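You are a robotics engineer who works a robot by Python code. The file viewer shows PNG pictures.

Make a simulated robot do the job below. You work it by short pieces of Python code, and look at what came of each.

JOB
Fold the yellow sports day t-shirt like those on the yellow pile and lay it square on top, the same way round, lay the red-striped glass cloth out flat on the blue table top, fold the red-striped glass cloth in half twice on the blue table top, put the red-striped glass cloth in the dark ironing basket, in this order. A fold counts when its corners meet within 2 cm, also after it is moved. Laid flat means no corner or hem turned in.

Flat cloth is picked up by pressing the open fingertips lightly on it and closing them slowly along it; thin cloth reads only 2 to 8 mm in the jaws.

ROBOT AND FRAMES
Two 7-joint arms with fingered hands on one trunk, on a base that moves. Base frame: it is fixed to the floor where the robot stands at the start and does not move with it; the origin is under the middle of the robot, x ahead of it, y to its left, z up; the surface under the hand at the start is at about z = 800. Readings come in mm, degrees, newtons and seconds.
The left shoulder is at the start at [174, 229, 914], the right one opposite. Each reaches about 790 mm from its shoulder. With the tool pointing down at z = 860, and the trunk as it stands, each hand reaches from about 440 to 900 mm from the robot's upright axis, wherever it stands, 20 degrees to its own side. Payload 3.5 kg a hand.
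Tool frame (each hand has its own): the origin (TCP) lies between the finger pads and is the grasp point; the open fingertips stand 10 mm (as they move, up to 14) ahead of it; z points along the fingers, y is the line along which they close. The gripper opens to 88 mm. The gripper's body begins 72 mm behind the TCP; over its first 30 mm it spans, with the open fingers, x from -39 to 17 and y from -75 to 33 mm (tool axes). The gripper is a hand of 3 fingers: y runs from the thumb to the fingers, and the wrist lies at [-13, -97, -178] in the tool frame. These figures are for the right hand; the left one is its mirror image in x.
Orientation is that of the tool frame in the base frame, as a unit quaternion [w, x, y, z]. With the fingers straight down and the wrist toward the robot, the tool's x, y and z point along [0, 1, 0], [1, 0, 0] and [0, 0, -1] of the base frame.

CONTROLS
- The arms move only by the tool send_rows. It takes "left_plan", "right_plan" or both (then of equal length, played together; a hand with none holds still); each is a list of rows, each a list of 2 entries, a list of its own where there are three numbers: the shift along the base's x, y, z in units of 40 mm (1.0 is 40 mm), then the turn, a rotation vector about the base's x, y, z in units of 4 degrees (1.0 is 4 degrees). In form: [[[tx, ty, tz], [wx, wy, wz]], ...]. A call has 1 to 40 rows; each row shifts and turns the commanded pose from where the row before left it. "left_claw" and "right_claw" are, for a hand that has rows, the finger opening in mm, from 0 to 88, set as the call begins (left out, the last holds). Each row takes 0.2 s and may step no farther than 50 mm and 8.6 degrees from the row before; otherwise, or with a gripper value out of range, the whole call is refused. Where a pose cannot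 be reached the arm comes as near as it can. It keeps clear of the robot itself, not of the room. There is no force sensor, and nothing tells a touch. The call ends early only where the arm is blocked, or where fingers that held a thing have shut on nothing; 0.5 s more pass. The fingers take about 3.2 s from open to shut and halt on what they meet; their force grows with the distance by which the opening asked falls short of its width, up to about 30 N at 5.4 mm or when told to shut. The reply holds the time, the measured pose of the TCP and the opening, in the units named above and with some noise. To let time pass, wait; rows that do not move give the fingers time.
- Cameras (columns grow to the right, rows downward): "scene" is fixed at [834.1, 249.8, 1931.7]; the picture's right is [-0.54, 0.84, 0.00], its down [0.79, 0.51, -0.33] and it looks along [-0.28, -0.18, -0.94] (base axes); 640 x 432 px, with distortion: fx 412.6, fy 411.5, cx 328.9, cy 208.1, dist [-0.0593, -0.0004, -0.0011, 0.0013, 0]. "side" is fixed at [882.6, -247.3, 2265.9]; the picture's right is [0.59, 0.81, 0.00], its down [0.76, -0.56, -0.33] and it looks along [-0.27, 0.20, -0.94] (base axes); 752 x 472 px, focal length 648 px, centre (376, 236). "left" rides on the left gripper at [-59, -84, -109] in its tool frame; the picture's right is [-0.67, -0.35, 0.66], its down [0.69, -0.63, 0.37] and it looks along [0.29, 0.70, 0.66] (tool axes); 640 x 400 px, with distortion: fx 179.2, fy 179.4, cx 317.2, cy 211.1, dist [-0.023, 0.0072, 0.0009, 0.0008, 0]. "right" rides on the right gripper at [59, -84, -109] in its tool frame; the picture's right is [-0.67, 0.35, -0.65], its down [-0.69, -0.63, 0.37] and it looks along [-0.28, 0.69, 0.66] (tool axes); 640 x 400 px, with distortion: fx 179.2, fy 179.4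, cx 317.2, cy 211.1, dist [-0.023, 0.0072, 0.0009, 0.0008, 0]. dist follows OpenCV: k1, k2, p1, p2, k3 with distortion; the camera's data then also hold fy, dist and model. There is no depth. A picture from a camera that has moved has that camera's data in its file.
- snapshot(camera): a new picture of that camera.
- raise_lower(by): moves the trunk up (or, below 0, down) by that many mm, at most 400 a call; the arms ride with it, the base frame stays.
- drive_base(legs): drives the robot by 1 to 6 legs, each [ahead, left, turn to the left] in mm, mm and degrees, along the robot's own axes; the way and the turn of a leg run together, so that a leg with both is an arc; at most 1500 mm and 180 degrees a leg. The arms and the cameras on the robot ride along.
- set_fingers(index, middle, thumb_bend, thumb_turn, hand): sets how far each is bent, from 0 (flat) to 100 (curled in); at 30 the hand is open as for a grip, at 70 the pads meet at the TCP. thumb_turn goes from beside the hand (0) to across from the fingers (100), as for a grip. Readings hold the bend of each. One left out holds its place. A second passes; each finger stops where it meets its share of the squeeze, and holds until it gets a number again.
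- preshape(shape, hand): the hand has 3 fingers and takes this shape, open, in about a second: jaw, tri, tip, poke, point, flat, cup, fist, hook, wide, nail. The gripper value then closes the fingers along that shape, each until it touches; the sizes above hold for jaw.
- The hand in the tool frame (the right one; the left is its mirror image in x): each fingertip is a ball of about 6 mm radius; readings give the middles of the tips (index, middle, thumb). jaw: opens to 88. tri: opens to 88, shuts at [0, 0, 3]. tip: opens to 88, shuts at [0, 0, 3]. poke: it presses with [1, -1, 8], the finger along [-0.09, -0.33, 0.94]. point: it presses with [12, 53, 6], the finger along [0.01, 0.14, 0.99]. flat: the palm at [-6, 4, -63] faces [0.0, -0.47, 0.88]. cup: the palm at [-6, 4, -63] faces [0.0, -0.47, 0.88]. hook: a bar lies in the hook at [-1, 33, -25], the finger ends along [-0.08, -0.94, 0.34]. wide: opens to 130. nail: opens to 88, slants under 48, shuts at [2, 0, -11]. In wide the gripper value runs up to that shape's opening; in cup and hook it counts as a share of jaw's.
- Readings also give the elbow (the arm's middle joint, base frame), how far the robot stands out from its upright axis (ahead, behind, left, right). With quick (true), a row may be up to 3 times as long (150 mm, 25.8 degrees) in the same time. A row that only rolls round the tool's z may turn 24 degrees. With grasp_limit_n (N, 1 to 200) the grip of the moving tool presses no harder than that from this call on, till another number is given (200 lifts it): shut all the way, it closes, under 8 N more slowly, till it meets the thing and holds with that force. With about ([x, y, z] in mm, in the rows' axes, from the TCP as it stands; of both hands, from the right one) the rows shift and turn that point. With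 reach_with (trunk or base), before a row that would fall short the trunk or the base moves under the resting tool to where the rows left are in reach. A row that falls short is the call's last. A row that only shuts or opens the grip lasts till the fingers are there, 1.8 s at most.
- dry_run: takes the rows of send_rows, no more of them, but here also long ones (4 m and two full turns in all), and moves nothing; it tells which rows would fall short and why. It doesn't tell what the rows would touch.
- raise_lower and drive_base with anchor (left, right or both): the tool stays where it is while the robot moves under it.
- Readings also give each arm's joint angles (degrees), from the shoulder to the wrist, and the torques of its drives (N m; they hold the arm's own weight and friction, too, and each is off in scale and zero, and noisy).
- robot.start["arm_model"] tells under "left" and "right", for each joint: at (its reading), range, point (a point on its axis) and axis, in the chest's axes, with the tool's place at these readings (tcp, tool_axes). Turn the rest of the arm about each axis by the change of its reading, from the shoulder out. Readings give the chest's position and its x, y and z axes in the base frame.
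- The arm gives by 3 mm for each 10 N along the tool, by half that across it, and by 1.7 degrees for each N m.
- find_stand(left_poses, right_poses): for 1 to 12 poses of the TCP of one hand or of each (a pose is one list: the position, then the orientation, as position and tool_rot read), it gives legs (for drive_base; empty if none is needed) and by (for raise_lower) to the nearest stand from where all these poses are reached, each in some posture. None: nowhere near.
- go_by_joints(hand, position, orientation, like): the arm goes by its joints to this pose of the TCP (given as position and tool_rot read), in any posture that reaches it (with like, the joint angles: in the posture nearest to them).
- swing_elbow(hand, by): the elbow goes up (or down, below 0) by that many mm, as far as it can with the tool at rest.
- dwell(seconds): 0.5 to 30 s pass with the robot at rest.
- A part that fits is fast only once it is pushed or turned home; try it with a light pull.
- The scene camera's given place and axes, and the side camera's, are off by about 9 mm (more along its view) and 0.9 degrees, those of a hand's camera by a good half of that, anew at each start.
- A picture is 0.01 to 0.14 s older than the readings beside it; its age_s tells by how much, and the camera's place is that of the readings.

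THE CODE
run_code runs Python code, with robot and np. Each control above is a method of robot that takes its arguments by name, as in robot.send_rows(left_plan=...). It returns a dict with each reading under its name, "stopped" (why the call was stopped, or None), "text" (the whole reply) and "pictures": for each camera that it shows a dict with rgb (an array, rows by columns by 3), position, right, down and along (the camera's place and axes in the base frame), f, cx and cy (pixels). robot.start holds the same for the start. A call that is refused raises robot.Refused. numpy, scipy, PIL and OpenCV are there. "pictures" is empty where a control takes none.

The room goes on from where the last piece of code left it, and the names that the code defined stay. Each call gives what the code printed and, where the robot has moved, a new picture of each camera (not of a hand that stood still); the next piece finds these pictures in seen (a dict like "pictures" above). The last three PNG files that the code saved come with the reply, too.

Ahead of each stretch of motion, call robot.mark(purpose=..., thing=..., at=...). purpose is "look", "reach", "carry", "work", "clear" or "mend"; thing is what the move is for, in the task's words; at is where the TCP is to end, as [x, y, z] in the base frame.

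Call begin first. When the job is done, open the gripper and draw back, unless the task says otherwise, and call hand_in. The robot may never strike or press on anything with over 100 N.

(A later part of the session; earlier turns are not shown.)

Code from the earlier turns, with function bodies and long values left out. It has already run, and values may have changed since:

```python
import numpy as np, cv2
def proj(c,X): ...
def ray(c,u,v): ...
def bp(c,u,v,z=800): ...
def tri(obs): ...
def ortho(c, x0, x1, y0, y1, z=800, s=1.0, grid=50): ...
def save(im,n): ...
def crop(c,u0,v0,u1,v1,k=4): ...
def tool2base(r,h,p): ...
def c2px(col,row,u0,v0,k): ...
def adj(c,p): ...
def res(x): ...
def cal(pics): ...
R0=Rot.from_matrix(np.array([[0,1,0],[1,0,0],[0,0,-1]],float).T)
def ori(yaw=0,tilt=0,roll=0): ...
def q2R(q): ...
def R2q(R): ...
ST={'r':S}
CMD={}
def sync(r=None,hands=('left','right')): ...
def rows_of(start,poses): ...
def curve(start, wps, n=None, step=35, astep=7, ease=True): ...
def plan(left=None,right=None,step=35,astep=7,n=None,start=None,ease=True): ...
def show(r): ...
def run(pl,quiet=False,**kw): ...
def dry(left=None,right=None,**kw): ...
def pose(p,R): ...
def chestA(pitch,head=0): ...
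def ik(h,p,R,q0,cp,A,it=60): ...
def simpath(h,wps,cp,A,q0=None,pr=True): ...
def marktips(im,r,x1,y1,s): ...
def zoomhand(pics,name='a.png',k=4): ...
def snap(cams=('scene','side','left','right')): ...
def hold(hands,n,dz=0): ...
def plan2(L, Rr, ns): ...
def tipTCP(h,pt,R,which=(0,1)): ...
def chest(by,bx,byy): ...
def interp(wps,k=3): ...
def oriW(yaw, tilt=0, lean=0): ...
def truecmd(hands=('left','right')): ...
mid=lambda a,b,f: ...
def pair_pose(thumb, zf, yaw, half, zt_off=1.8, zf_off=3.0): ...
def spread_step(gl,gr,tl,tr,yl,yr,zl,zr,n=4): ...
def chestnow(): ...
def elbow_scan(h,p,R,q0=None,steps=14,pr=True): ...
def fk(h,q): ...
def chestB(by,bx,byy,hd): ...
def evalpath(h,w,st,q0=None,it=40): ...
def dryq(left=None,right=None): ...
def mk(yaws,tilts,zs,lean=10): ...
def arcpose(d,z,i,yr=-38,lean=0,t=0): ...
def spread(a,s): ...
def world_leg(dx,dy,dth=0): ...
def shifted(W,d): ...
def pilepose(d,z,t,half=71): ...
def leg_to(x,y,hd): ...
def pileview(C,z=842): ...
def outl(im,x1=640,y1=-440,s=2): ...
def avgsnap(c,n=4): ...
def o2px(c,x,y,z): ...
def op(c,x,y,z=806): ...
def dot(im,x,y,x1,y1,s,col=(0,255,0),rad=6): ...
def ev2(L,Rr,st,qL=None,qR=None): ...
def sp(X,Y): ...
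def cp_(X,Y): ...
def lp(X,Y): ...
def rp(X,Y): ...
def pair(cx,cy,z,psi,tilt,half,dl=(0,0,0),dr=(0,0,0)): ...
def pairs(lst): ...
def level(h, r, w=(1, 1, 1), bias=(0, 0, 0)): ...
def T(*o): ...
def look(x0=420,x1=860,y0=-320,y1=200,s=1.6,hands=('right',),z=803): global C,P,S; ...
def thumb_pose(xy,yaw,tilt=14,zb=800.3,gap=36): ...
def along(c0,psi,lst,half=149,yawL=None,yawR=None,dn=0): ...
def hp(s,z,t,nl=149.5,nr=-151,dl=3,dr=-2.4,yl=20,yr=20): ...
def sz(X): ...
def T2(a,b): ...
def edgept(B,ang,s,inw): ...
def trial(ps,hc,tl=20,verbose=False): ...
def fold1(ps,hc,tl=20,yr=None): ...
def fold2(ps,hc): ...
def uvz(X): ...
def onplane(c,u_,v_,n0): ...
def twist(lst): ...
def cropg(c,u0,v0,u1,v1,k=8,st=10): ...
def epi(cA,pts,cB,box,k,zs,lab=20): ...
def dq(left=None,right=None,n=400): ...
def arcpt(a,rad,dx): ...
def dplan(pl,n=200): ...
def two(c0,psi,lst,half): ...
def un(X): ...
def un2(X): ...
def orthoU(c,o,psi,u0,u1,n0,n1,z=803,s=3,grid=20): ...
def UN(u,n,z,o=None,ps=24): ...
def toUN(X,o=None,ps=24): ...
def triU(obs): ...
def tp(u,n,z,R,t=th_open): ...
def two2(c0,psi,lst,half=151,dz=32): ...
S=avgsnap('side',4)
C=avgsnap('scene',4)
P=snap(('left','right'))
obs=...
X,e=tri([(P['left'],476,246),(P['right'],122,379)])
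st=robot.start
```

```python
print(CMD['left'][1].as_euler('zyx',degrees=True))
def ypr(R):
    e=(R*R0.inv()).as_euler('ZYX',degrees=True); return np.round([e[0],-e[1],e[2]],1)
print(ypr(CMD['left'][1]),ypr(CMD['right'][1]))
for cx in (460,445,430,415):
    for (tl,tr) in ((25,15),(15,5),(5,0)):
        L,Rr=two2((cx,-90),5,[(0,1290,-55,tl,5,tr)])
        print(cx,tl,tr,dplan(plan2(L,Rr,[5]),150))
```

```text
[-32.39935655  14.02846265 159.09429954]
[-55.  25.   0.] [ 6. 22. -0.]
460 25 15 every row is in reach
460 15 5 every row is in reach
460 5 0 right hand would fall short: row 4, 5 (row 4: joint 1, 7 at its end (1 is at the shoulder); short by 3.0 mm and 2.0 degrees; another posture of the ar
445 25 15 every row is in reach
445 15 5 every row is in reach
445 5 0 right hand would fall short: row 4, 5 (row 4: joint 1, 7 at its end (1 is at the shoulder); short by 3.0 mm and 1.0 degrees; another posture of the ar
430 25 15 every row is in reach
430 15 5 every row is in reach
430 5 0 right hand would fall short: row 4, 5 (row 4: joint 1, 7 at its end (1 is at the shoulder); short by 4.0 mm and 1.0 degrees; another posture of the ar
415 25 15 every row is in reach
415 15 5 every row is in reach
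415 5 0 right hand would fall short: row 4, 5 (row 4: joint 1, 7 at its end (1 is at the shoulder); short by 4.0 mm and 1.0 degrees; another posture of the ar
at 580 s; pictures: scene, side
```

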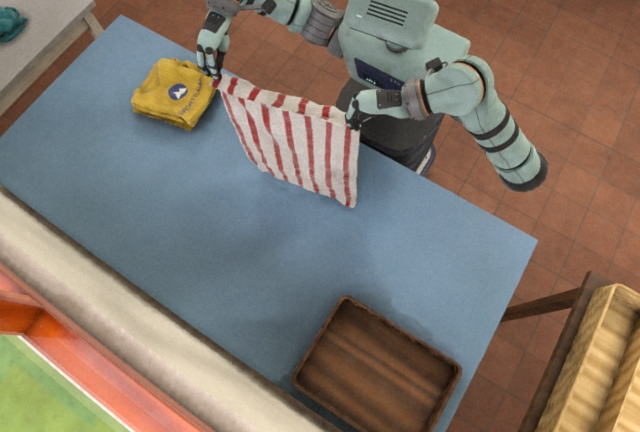

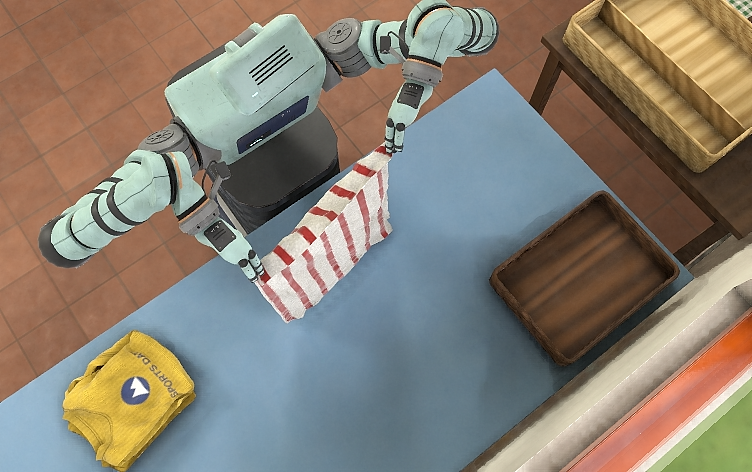

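```python
c0=(435,-90); ps0=5
L,Rr=two2(c0,ps0,[(0,1290,-55,22,5,18),(40,1266,-55,22,5,18),(75,1250,-55,22,5,18),(130,1200,-54,23,5,18),(210,1118,-52,25,5,18),(275,1052,-50,27,5,18)])
plD=plan2(L,Rr,[6,3,2,2,3,3]); print(dplan(plD))
for yl,tl,tr in ((-45,32,22),(-38,33,22),(-30,35,25)):
    L2,R2=two2(c0,ps0,[(275,1052,-50,27,5,18),(365,958,-47,29,5,20),(430,885,yl,tl,5,tr,8,26),(470,840,yl,tl,5,tr,22,14),(485,822,yl,tl,5,tr,32,8)])
    for by in (0,-15):
        print(yl,by,evalpath('left',L2,(by,10.3,-25.7,0.3),q0=[84,71,-34,107,113,-61,18])[0],evalpath('right',R2,(by,10.3,-25.7,0.3),q0=[110,77,-70,108,-131,70,-147])[0],L2[-1][0].round(),R2[-1][0].round())
```

```text
every row is in reach
-45 0 [0, 0, 0, 0, 11] [0, 0, 0, 0, 0] [905. 103. 822.] [ 899. -201.  814.]
-45 -15 [0, 0, 0, 0, 3] [0, 0, 0, 0, 0] [905. 103. 822.] [ 899. -201.  814.]
-38 0 [0, 0, 0, 0, 0] [0, 0, 0, 0, 0] [905. 103. 822.] [ 899. -201.  814.]
-38 -15 [0, 0, 0, 0, 0] [0, 0, 0, 0, 0] [905. 103. 822.] [ 899. -201.  814.]
-30 0 [0, 0, 0, 0, 0] [0, 0, 0, 0, 0] [905. 103. 822.] [ 899. -201.  814.]
-30 -15 [0, 0, 0, 0, 0] [0, 0, 0, 0, 0] [905. 103. 822.] [ 899. -201.  814.]
at 580 s; pictures: scene, side
```

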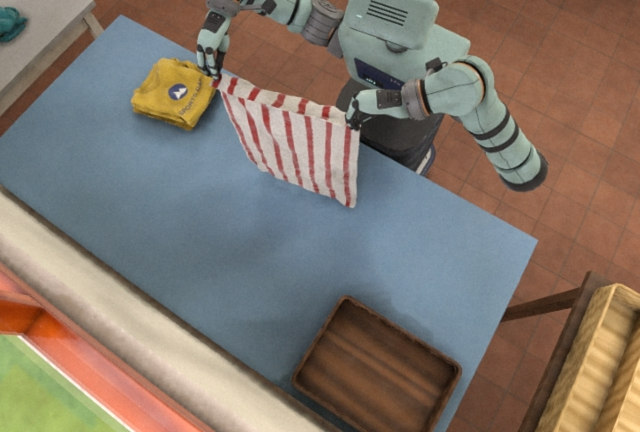

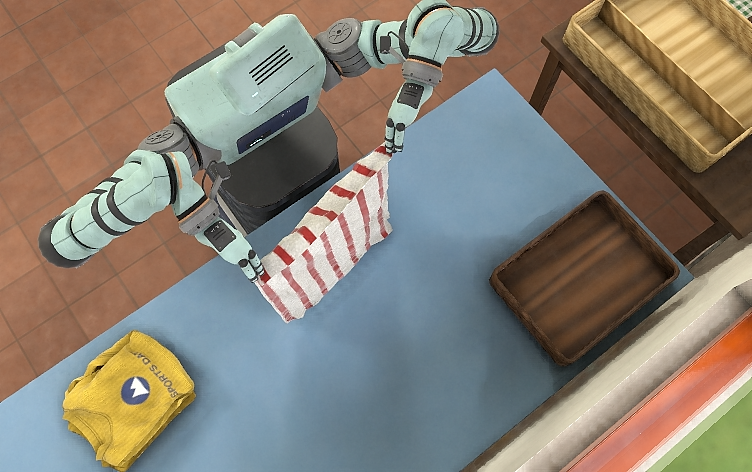

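```python
c0=(435,-98); ps0=4
L,Rr=two2(c0,ps0,[(0,1290,-55,22,5,18),(40,1266,-55,22,5,18),(75,1250,-55,22,5,18),(130,1200,-54,23,5,18),(210,1118,-52,25,5,18),(275,1052,-50,27,5,18)])
plD=plan2(L,Rr,[6,3,2,2,3,3]); t=dplan(plD); print(t)
if 'every row' in t:
    robot.mark(purpose='carry',thing='red-striped glass cloth',at=L[-1][0].round().tolist())
    r=run(plD)
    look(340,780,-340,160,1.6,hands=())
    save(np.hstack([P['left']['rgb'],P['right']['rgb']]),'c.png')
```

```text
every row is in reach
t 584.9 stopped: None base [10.3, -25.7, 0.3] chest [74.2, -21.8, 1032.9]
  left [699.7, 71.3, 1052.4] cmd [ 698.8   71.8 1052. ] gap 0.0 tips [[-6.1, 1.8, 4.5], [8.9, -10.1, -0.8], [-0.4, 0.2, 1.9]] J [92.1, 54.1, -38.8, 81.0, 106.5, -63.4, 10.6] T [15.12, 4.82, 5.55, 0.74, 0.09, 0.46, 0.08]
  right [720.7, -229.5, 1019.3] cmd [ 719.9 -229.4 1020. ] gap 0.0 tips [[5.0, 3.9, 3.9], [-7.9, 0.1, 3.9], [-1.2, -7.0, 2.7]] J [109.0, 69.6, -72.8, 91.1, -135.3, 68.4, -147.0] T [10.76, 3.12, 7.81, -0.82, -0.32, -0.41, 0.06]
at 585 s; pictures: scene, right, left, side, a.png, c.png
```

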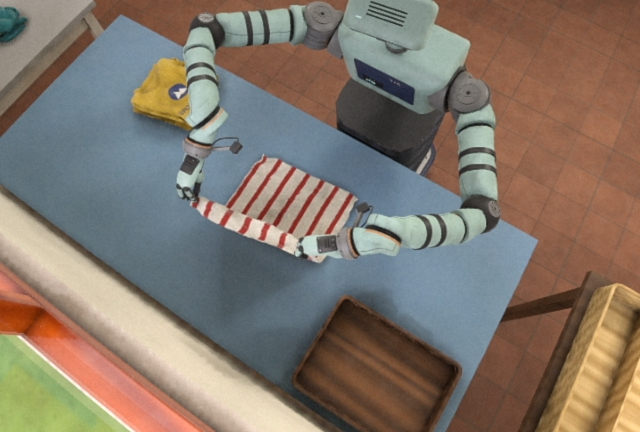

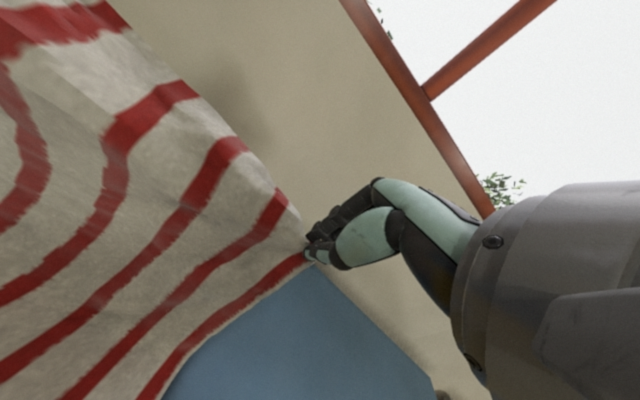

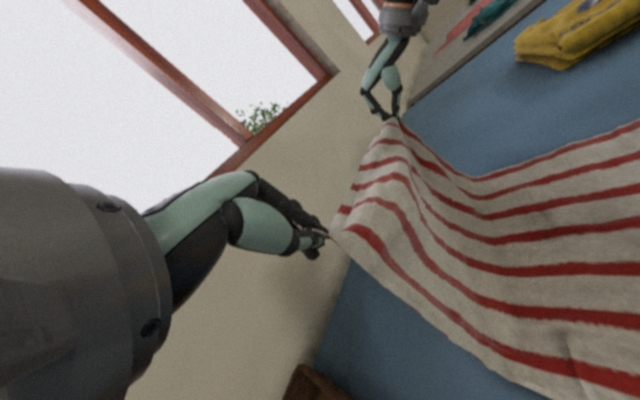

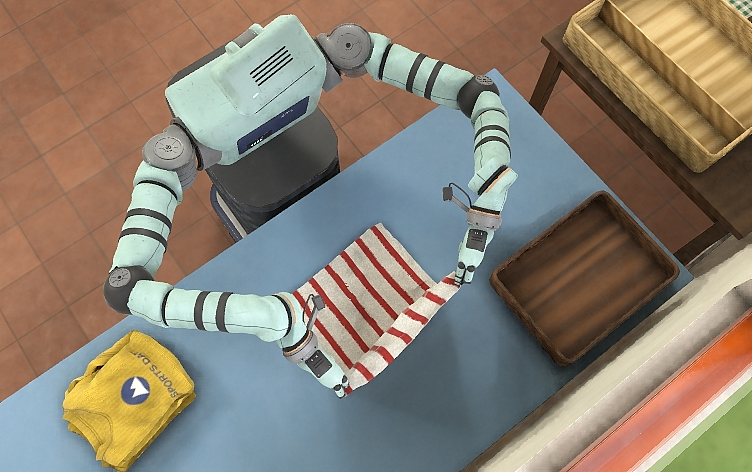

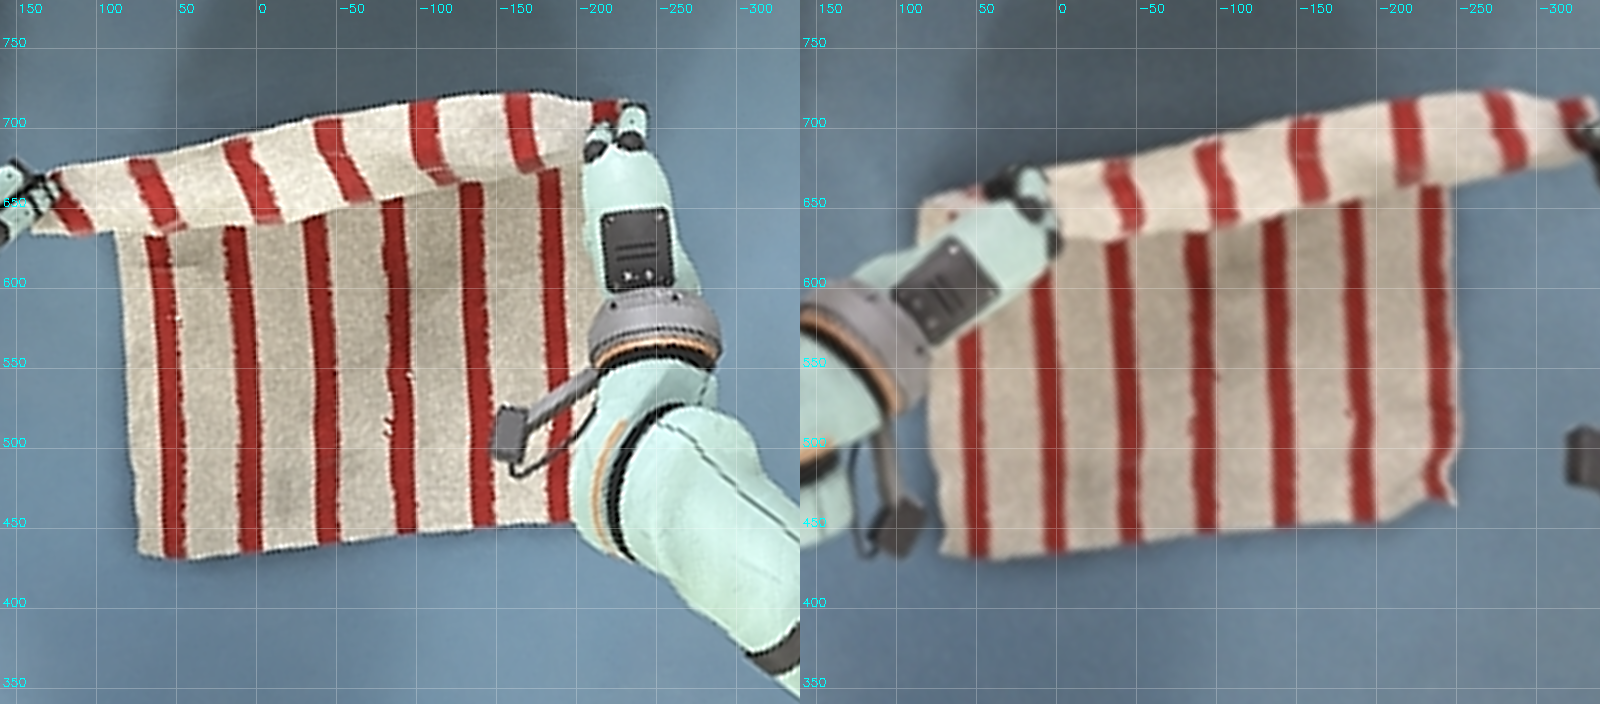

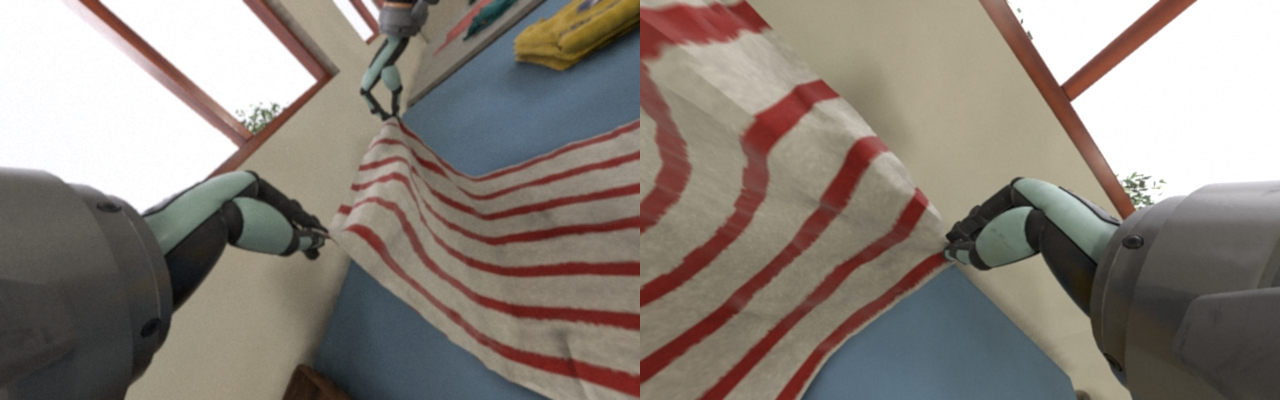

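```python
robot.mark(purpose='carry',thing='red-striped glass cloth',at=[900,94,824])
r=robot.raise_lower(by=-105,anchor='both'); print(r['stopped']); sync(r); truecmd(); show(r)
Lw=[((790,81,958),ori(-48,29)),((852,88,888),ori(-45,31)),((886,92,845),ori(-43,32)),((898,94,826),ori(-42,32))]
Rw=[((808,-222,928),ori(5,20)),((860,-217,866),ori(4,22)),((884,-214,832),ori(4,22)),((889,-213,817),ori(4,22))]
plD2=plan2(Lw,Rw,[4,3,3,2]); print(dplan(plD2))
print(r['left_elbow'],r['right_elbow'])
```

```text
None
left true cmd [ 699.    71.6 1052.9] mine [ 698.2   71.6 1054.6]
right true cmd [ 720.4 -229.7 1019.3] mine [ 720.2 -229.4 1021.5]
t 587.1 stopped: None base [10.3, -25.7, 0.3] chest [131.0, -21.7, 906.3]
  left [698.2, 71.6, 1054.6] cmd [ 699.    71.6 1052.9] gap 0.0 tips [[-6.1, 1.8, 4.5], [8.9, -10.1, -0.8], [-0.4, 0.2, 1.9]] J [119.2, 60.5, -36.9, 80.9, 115.5, -80.2, 24.8] T [13.45, 2.95, 4.74, -0.3, -0.06, 0.48, 0.04]
  right [720.2, -229.4, 1021.5] cmd [ 720.4 -229.7 1019.3] gap 0.0 tips [[5.0, 3.9, 3.9], [-7.9, 0.1, 3.9], [-1.2, -7.0, 2.7]] J [135.4, 75.0, -67.8, 90.2, -131.9, 89.5, -162.6] T [9.43, 0.55, 6.45, -1.74, -0.31, -0.44, 0.09]
every row is in reach
[443.0, 357.0, 977.0] [393.0, -440.0, 1032.0]
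at 588 s; pictures: scene, side
```

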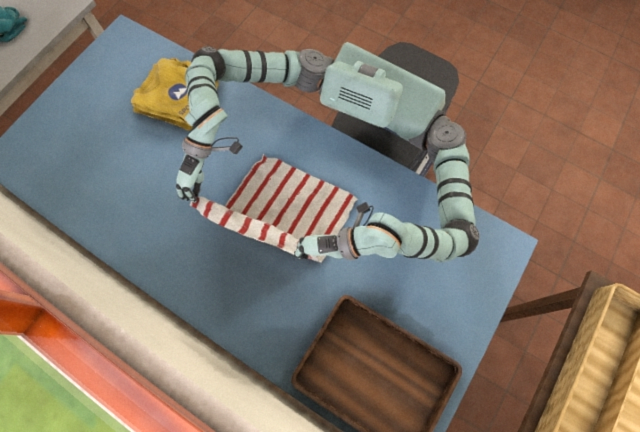

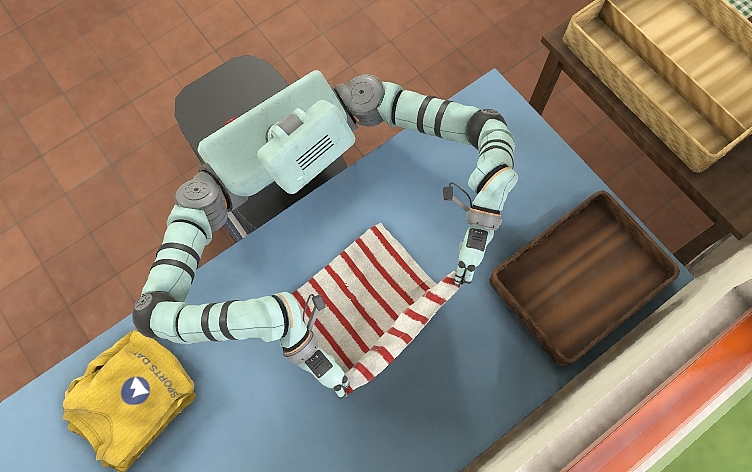

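```python
r=run({h:v[:10] for h,v in plD2.items()})
print(r['left_elbow'],r['right_elbow'])
look(400,980,-320,260,1.35,hands=('left','right'))
```

```text
t 590.9 stopped: None base [10.3, -25.7, 0.3] chest [133.9, -21.5, 902.0]
  left [885.7, 91.9, 844.5] cmd [886.  92. 845.] gap 0.0 tips [[-5.9, 2.4, 3.7], [8.9, -10.1, -0.8], [-0.4, 0.2, 1.9]] J [106.4, 39.0, -33.3, 40.5, 104.8, -54.5, -21.6] T [17.48, 5.61, 3.54, 2.95, 0.29, 0.46, 0.09]
  right [884.7, -214.1, 832.0] cmd [ 884. -214.  832.] gap 0.0 tips [[5.0, 3.9, 3.9], [-7.9, 0.1, 3.9], [-1.2, -7.0, 2.7]] J [114.7, 53.8, -68.3, 60.8, -137.9, 55.6, -154.4] T [13.29, 3.51, 6.6, -0.16, -0.19, -0.38, -0.01]
[486.0, 275.0, 880.0] [470.0, -369.0, 928.0]
at 591 s; pictures: scene, right, left, side, a.png, c.png
```

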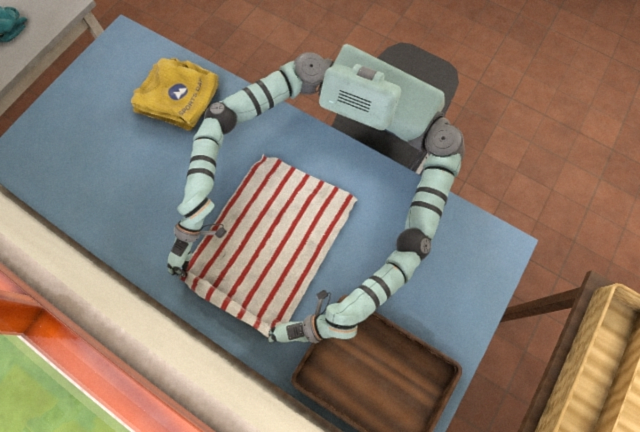

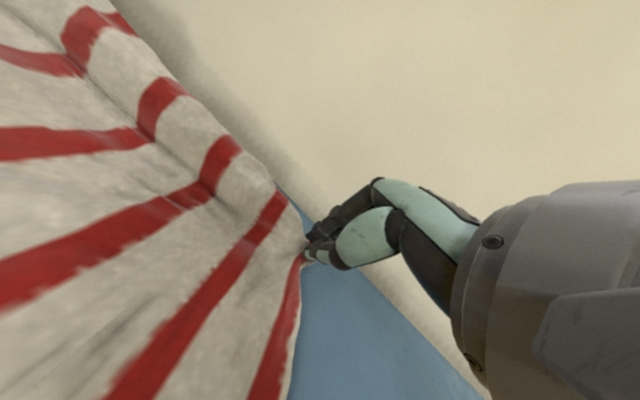

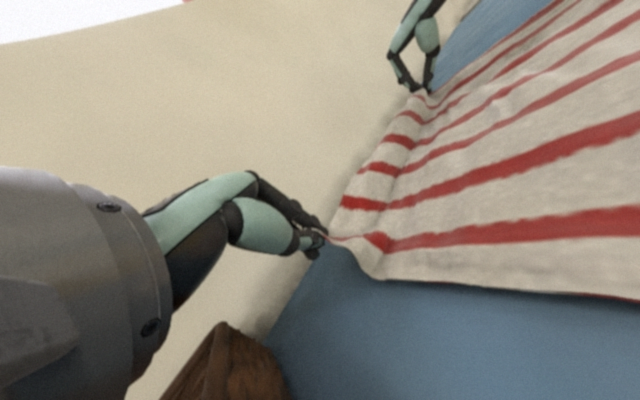

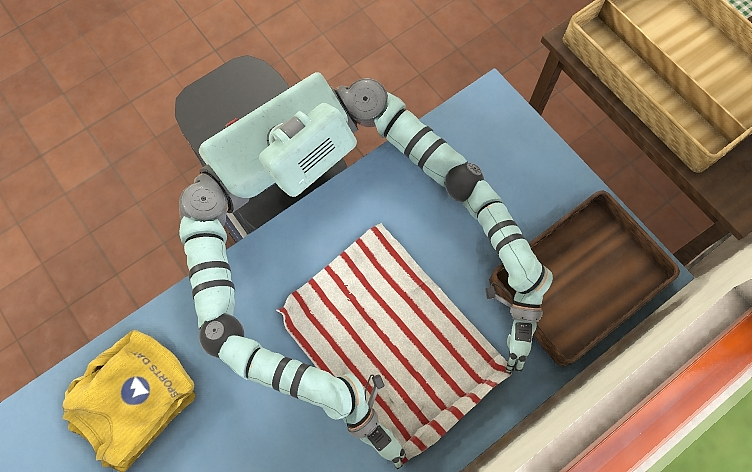

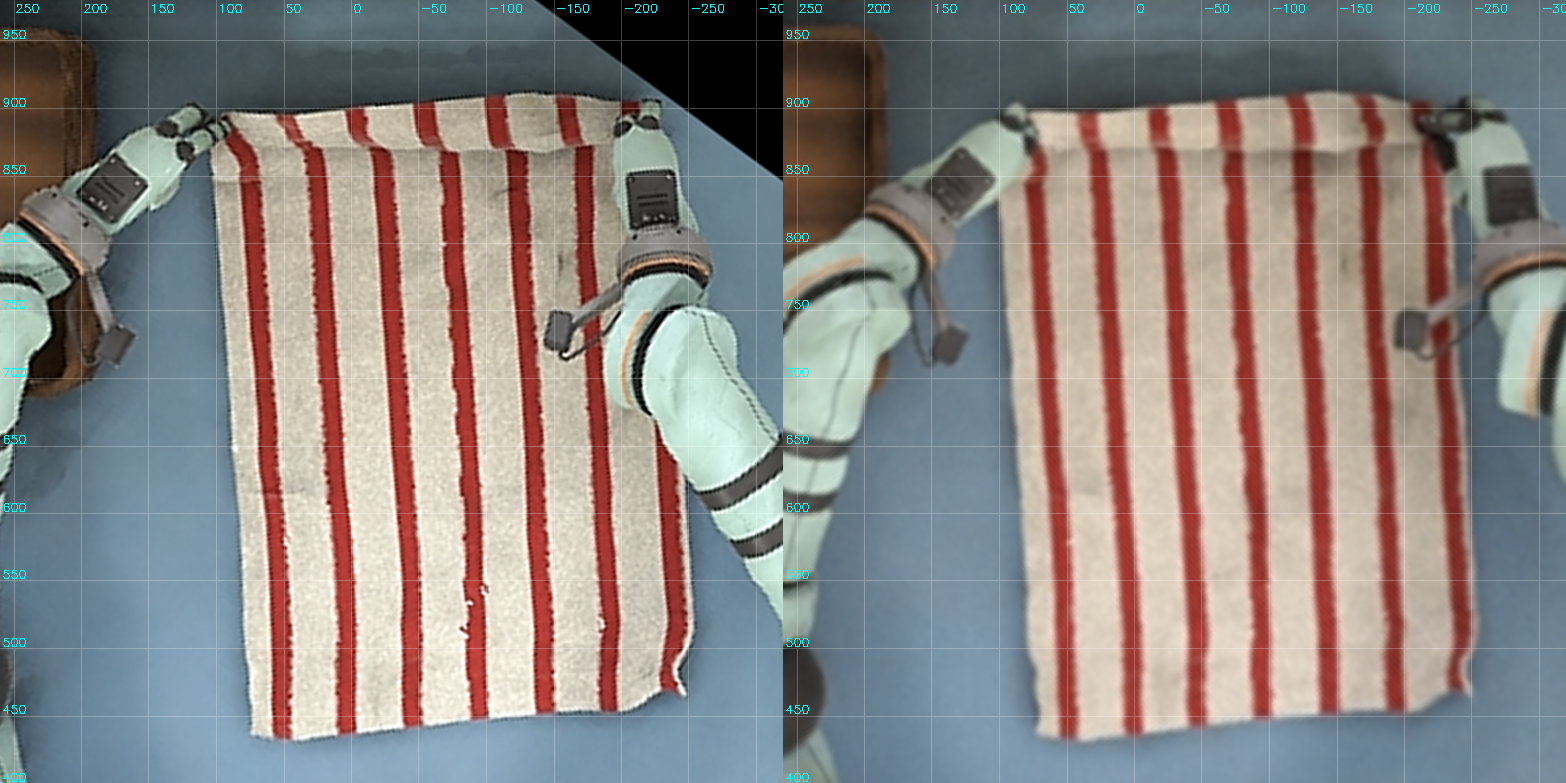

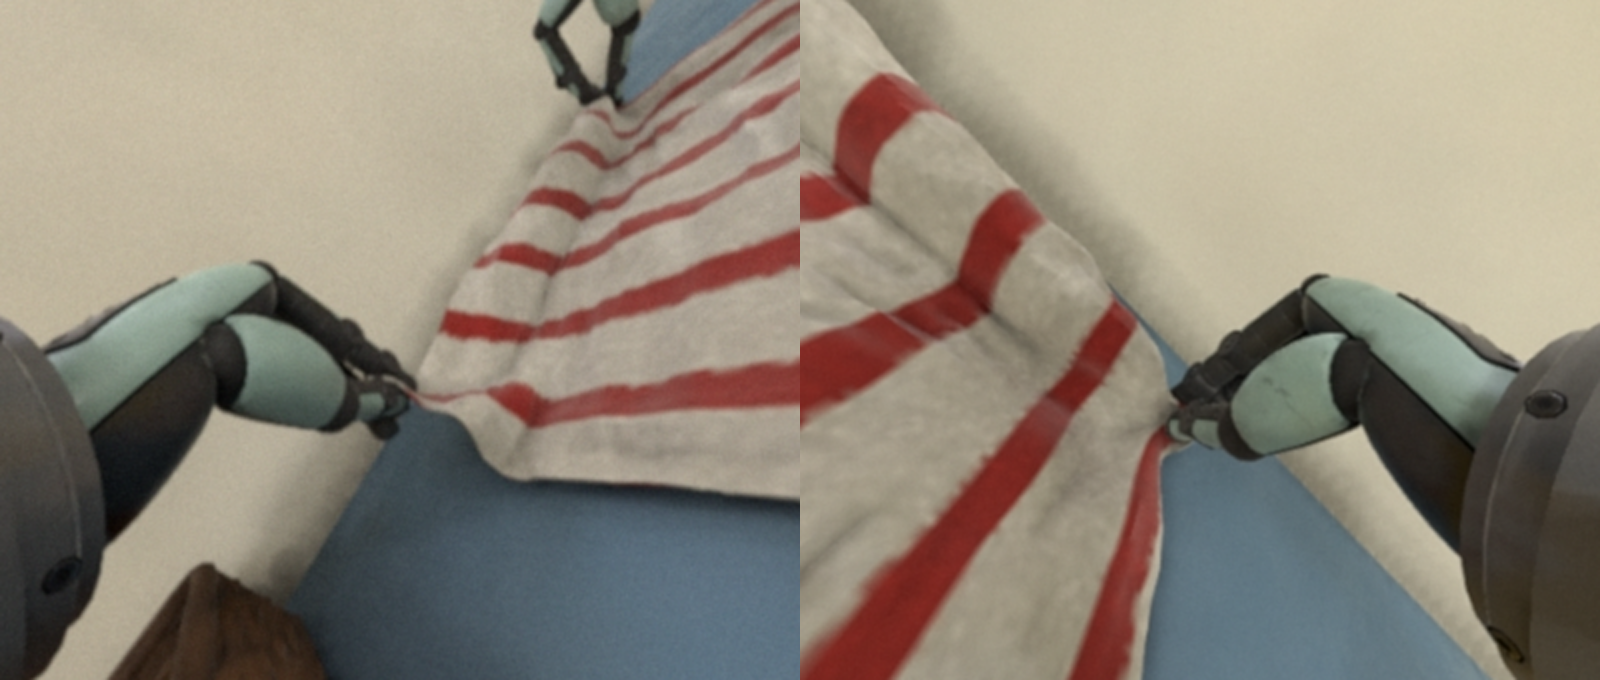

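```python
Lw=[((899,96,842),ori(-41,31)),((899,96,829),ori(-40,31))]
Rw=[((894,-215,829),ori(2,17)),((892,-215,815),ori(0,11))]
pl=plan2(Lw,Rw,[2,2]); t=dplan(pl); print(t)
if 'every row' in t:
    r=run(pl)
    print(r['left_elbow'],r['right_elbow'])
    look(760,980,-300,200,1.6,hands=('left','right'))
```

```text
every row is in reach
t 592.5 stopped: None base [10.3, -25.7, 0.3] chest [134.2, -21.4, 901.9]
  left [899.7, 96.1, 828.8] cmd [899.  96. 829.] gap 0.0 tips [[-5.9, 2.4, 3.7], [8.9, -10.1, -0.8], [-0.4, 0.2, 1.9]] J [108.1, 36.2, -33.1, 33.1, 103.9, -52.8, -25.0] T [18.31, 5.13, 3.17, 2.65, 0.28, 0.33, 0.03]
  right [894.3, -214.7, 815.7] cmd [ 892. -215.  815.] gap 0.0 tips [[5.0, 3.9, 3.9], [-7.9, 0.1, 3.9], [0.3, -7.5, 3.2]] J [119.7, 43.3, -70.6, 39.3, -128.5, 63.8, -169.0] T [13.96, 4.16, 4.25, 0.36, -0.3, -0.38, 0.02]
[489.0, 258.0, 884.0] [487.0, -311.0, 937.0]
at 593 s; pictures: scene, right, left, side, a.png, c.png
```

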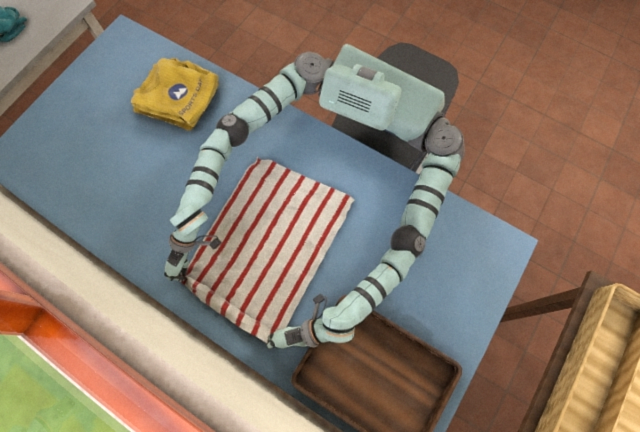

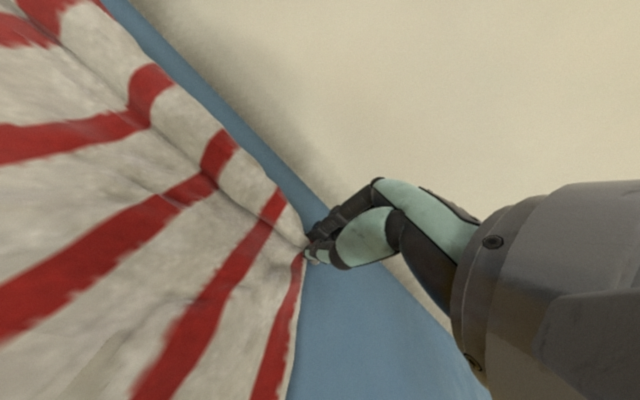

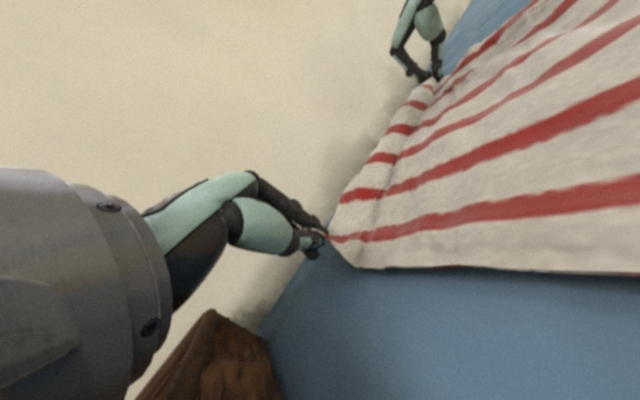

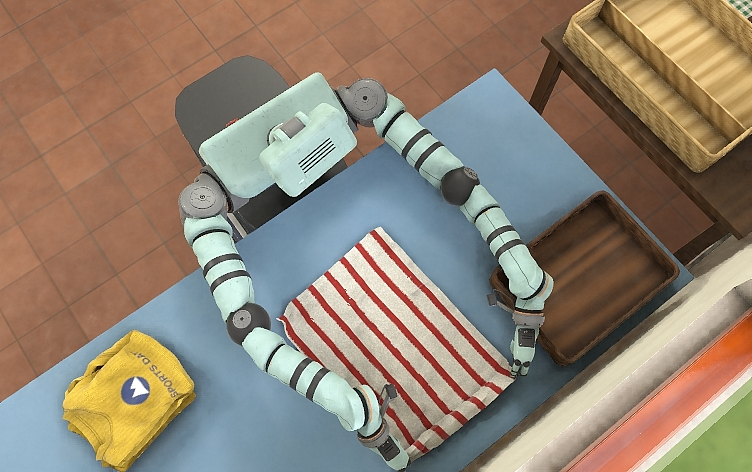

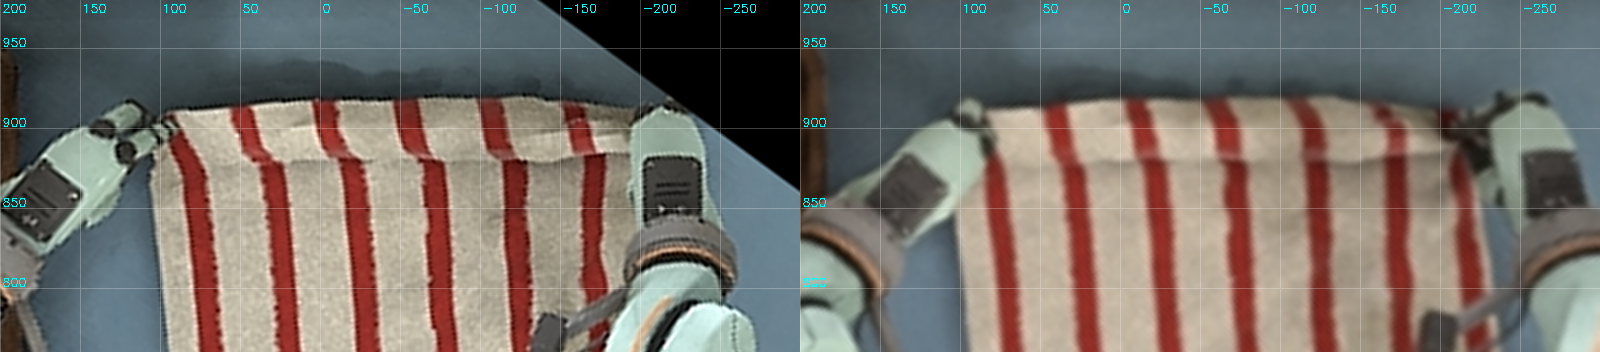

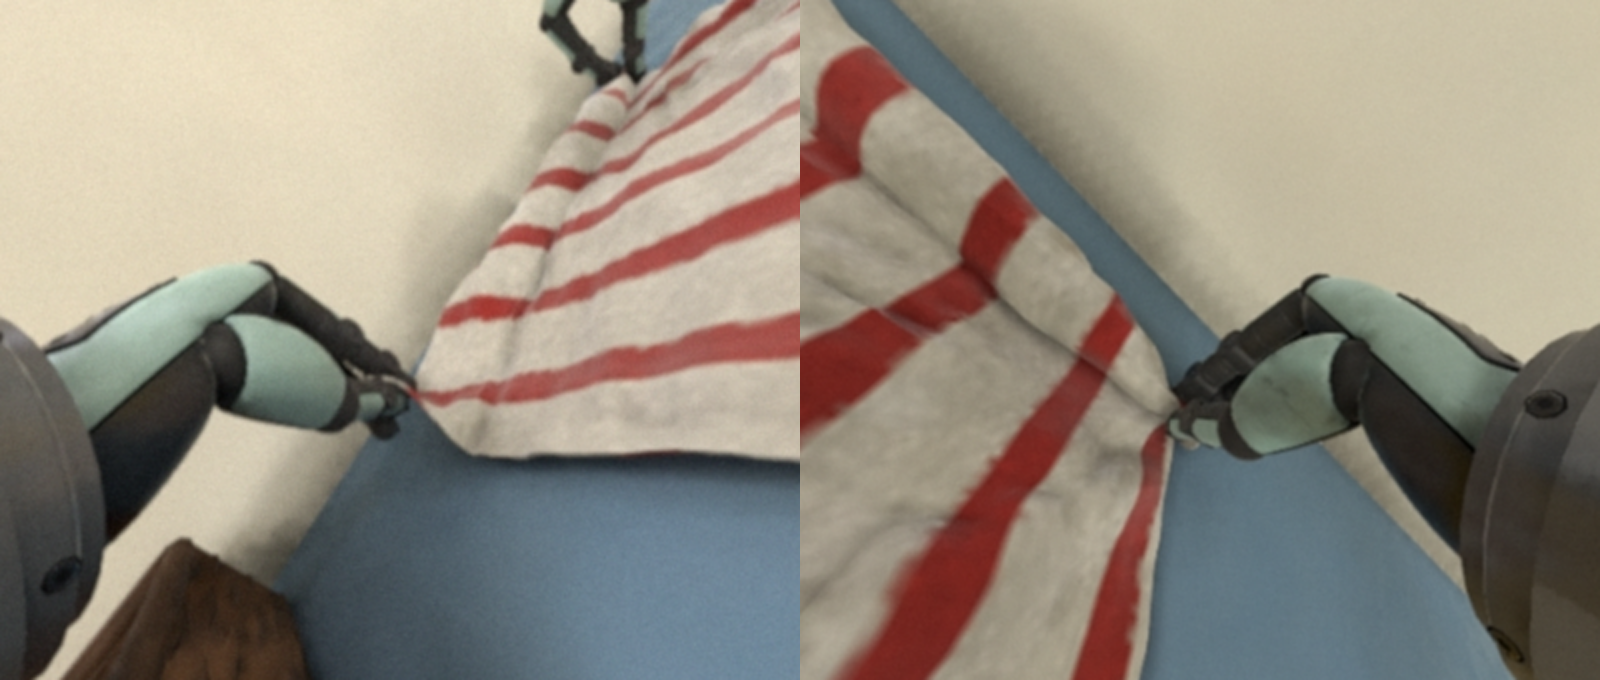

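```python
robot.mark(purpose='clear',thing='red-striped glass cloth',at=[880,115,855])
r=run(hold(('left','right'),6),left_claw=24,right_claw=44)
look(760,980,-300,200,1.6,hands=('left','right'))
```

```text
t 594.8 stopped: None base [10.3, -25.7, 0.3] chest [133.8, -21.4, 902.0]
  left [899.5, 96.0, 829.0] cmd [899.  96. 829.] gap 24.8 tips [[-4.5, 18.2, 3.2], [9.0, 17.8, 3.9], [0.5, -18.7, 2.8]] J [108.1, 36.1, -33.1, 32.9, 103.9, -52.8, -25.0] T [18.26, 5.14, 2.91, 3.09, 0.28, 0.39, 0.04]
  right [894.3, -214.6, 815.9] cmd [ 892. -215.  815.] gap 43.7 tips [[5.2, 27.9, 3.3], [-9.2, 27.7, 2.6], [-0.2, -29.4, 2.6]] J [119.8, 43.1, -70.6, 38.9, -128.5, 63.8, -169.3] T [13.04, 2.77, 4.0, 0.62, 0.04, -0.11, 0.03]
at 595 s; pictures: scene, right, left, side, a.png, c.png
```

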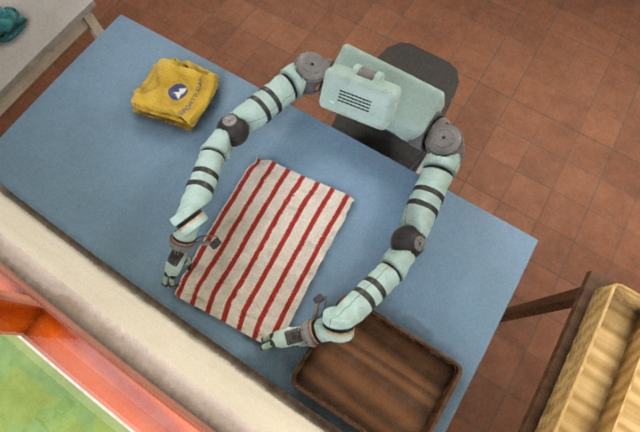

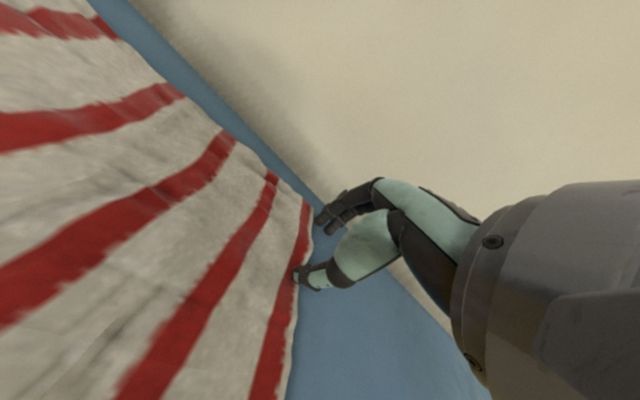

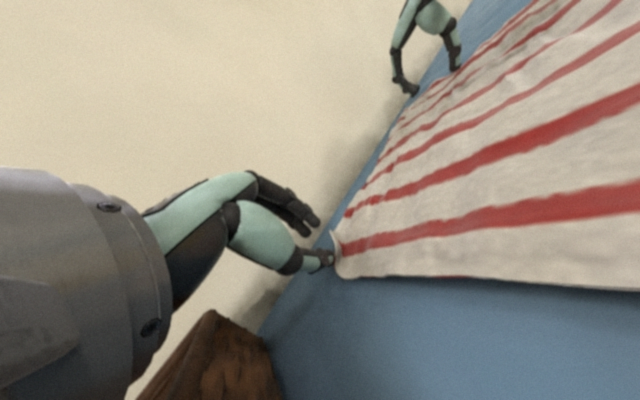

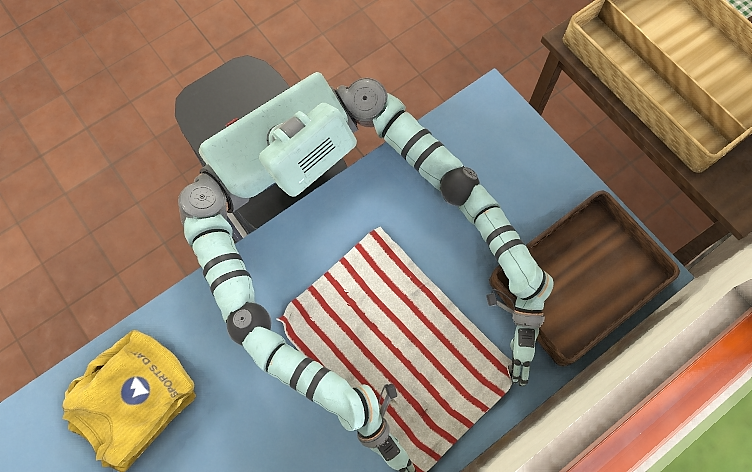

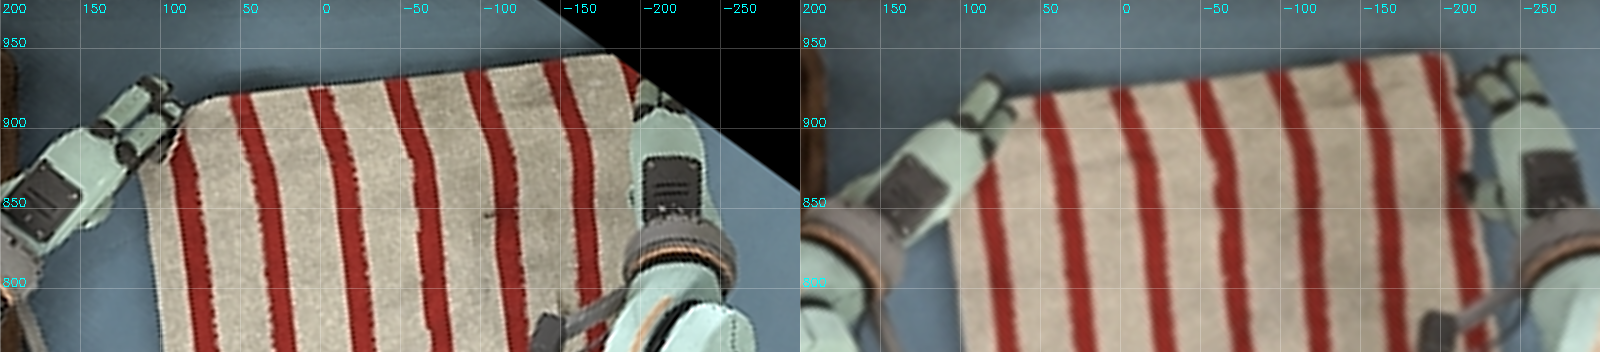

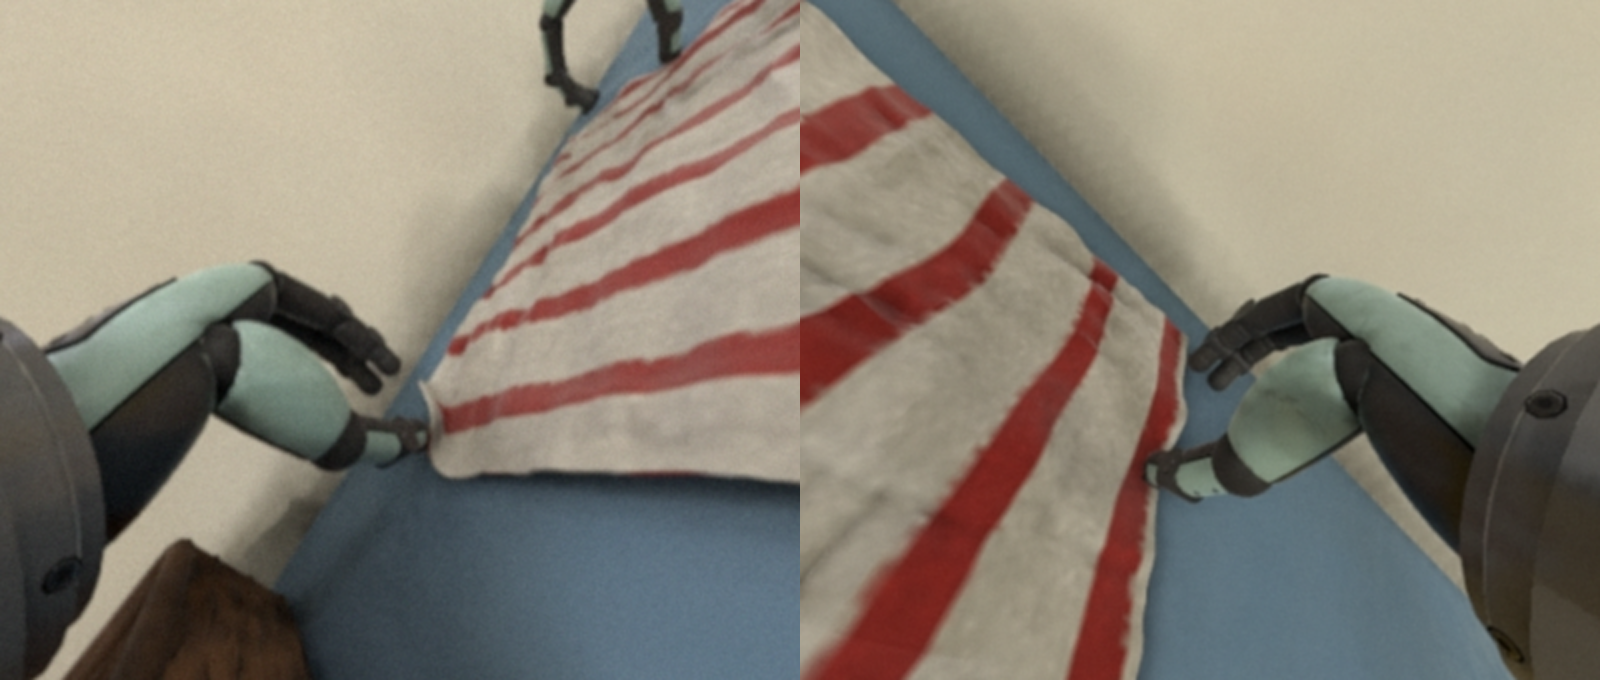

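```python
Lw=[((897,114,835),ori(-38,31)),((890,120,862),ori(-30,28))]
Rw=[((889,-218,835),ori(0,13)),((865,-235,875),ori(0,18))]
pl=plan2(Lw,Rw,[2,2]); t=dplan(pl); print(t)
if 'every row' in t:
    r=run(pl)
    print(r['left_elbow'],r['right_elbow'])
    look(400,990,-320,260,1.35,hands=('left','right'))
```

```text
every row is in reach
t 596.2 stopped: None base [10.3, -25.7, 0.3] chest [134.4, -21.5, 901.8]
  left [890.0, 119.9, 861.5] cmd [890. 120. 862.] gap 24.8 tips [[-4.5, 18.2, 3.2], [9.0, 17.8, 3.9], [0.5, -18.7, 2.8]] J [108.2, 44.6, -41.5, 48.8, 90.2, -52.2, 3.9] T [17.41, 5.58, 4.16, 2.27, 0.14, 0.43, 0.07]
  right [866.2, -234.5, 874.5] cmd [ 865. -235.  875.] gap 44.4 tips [[5.2, 27.9, 3.3], [-9.2, 27.7, 2.6], [-0.2, -29.4, 2.6]] J [121.4, 57.0, -71.6, 61.6, -134.6, 65.8, -157.8] T [13.44, 3.25, 6.65, 0.2, -0.19, -0.29, 0.02]
[481.0, 297.0, 895.0] [462.0, -375.0, 961.0]
at 596 s; pictures: scene, right, left, side, a.png, c.png
```

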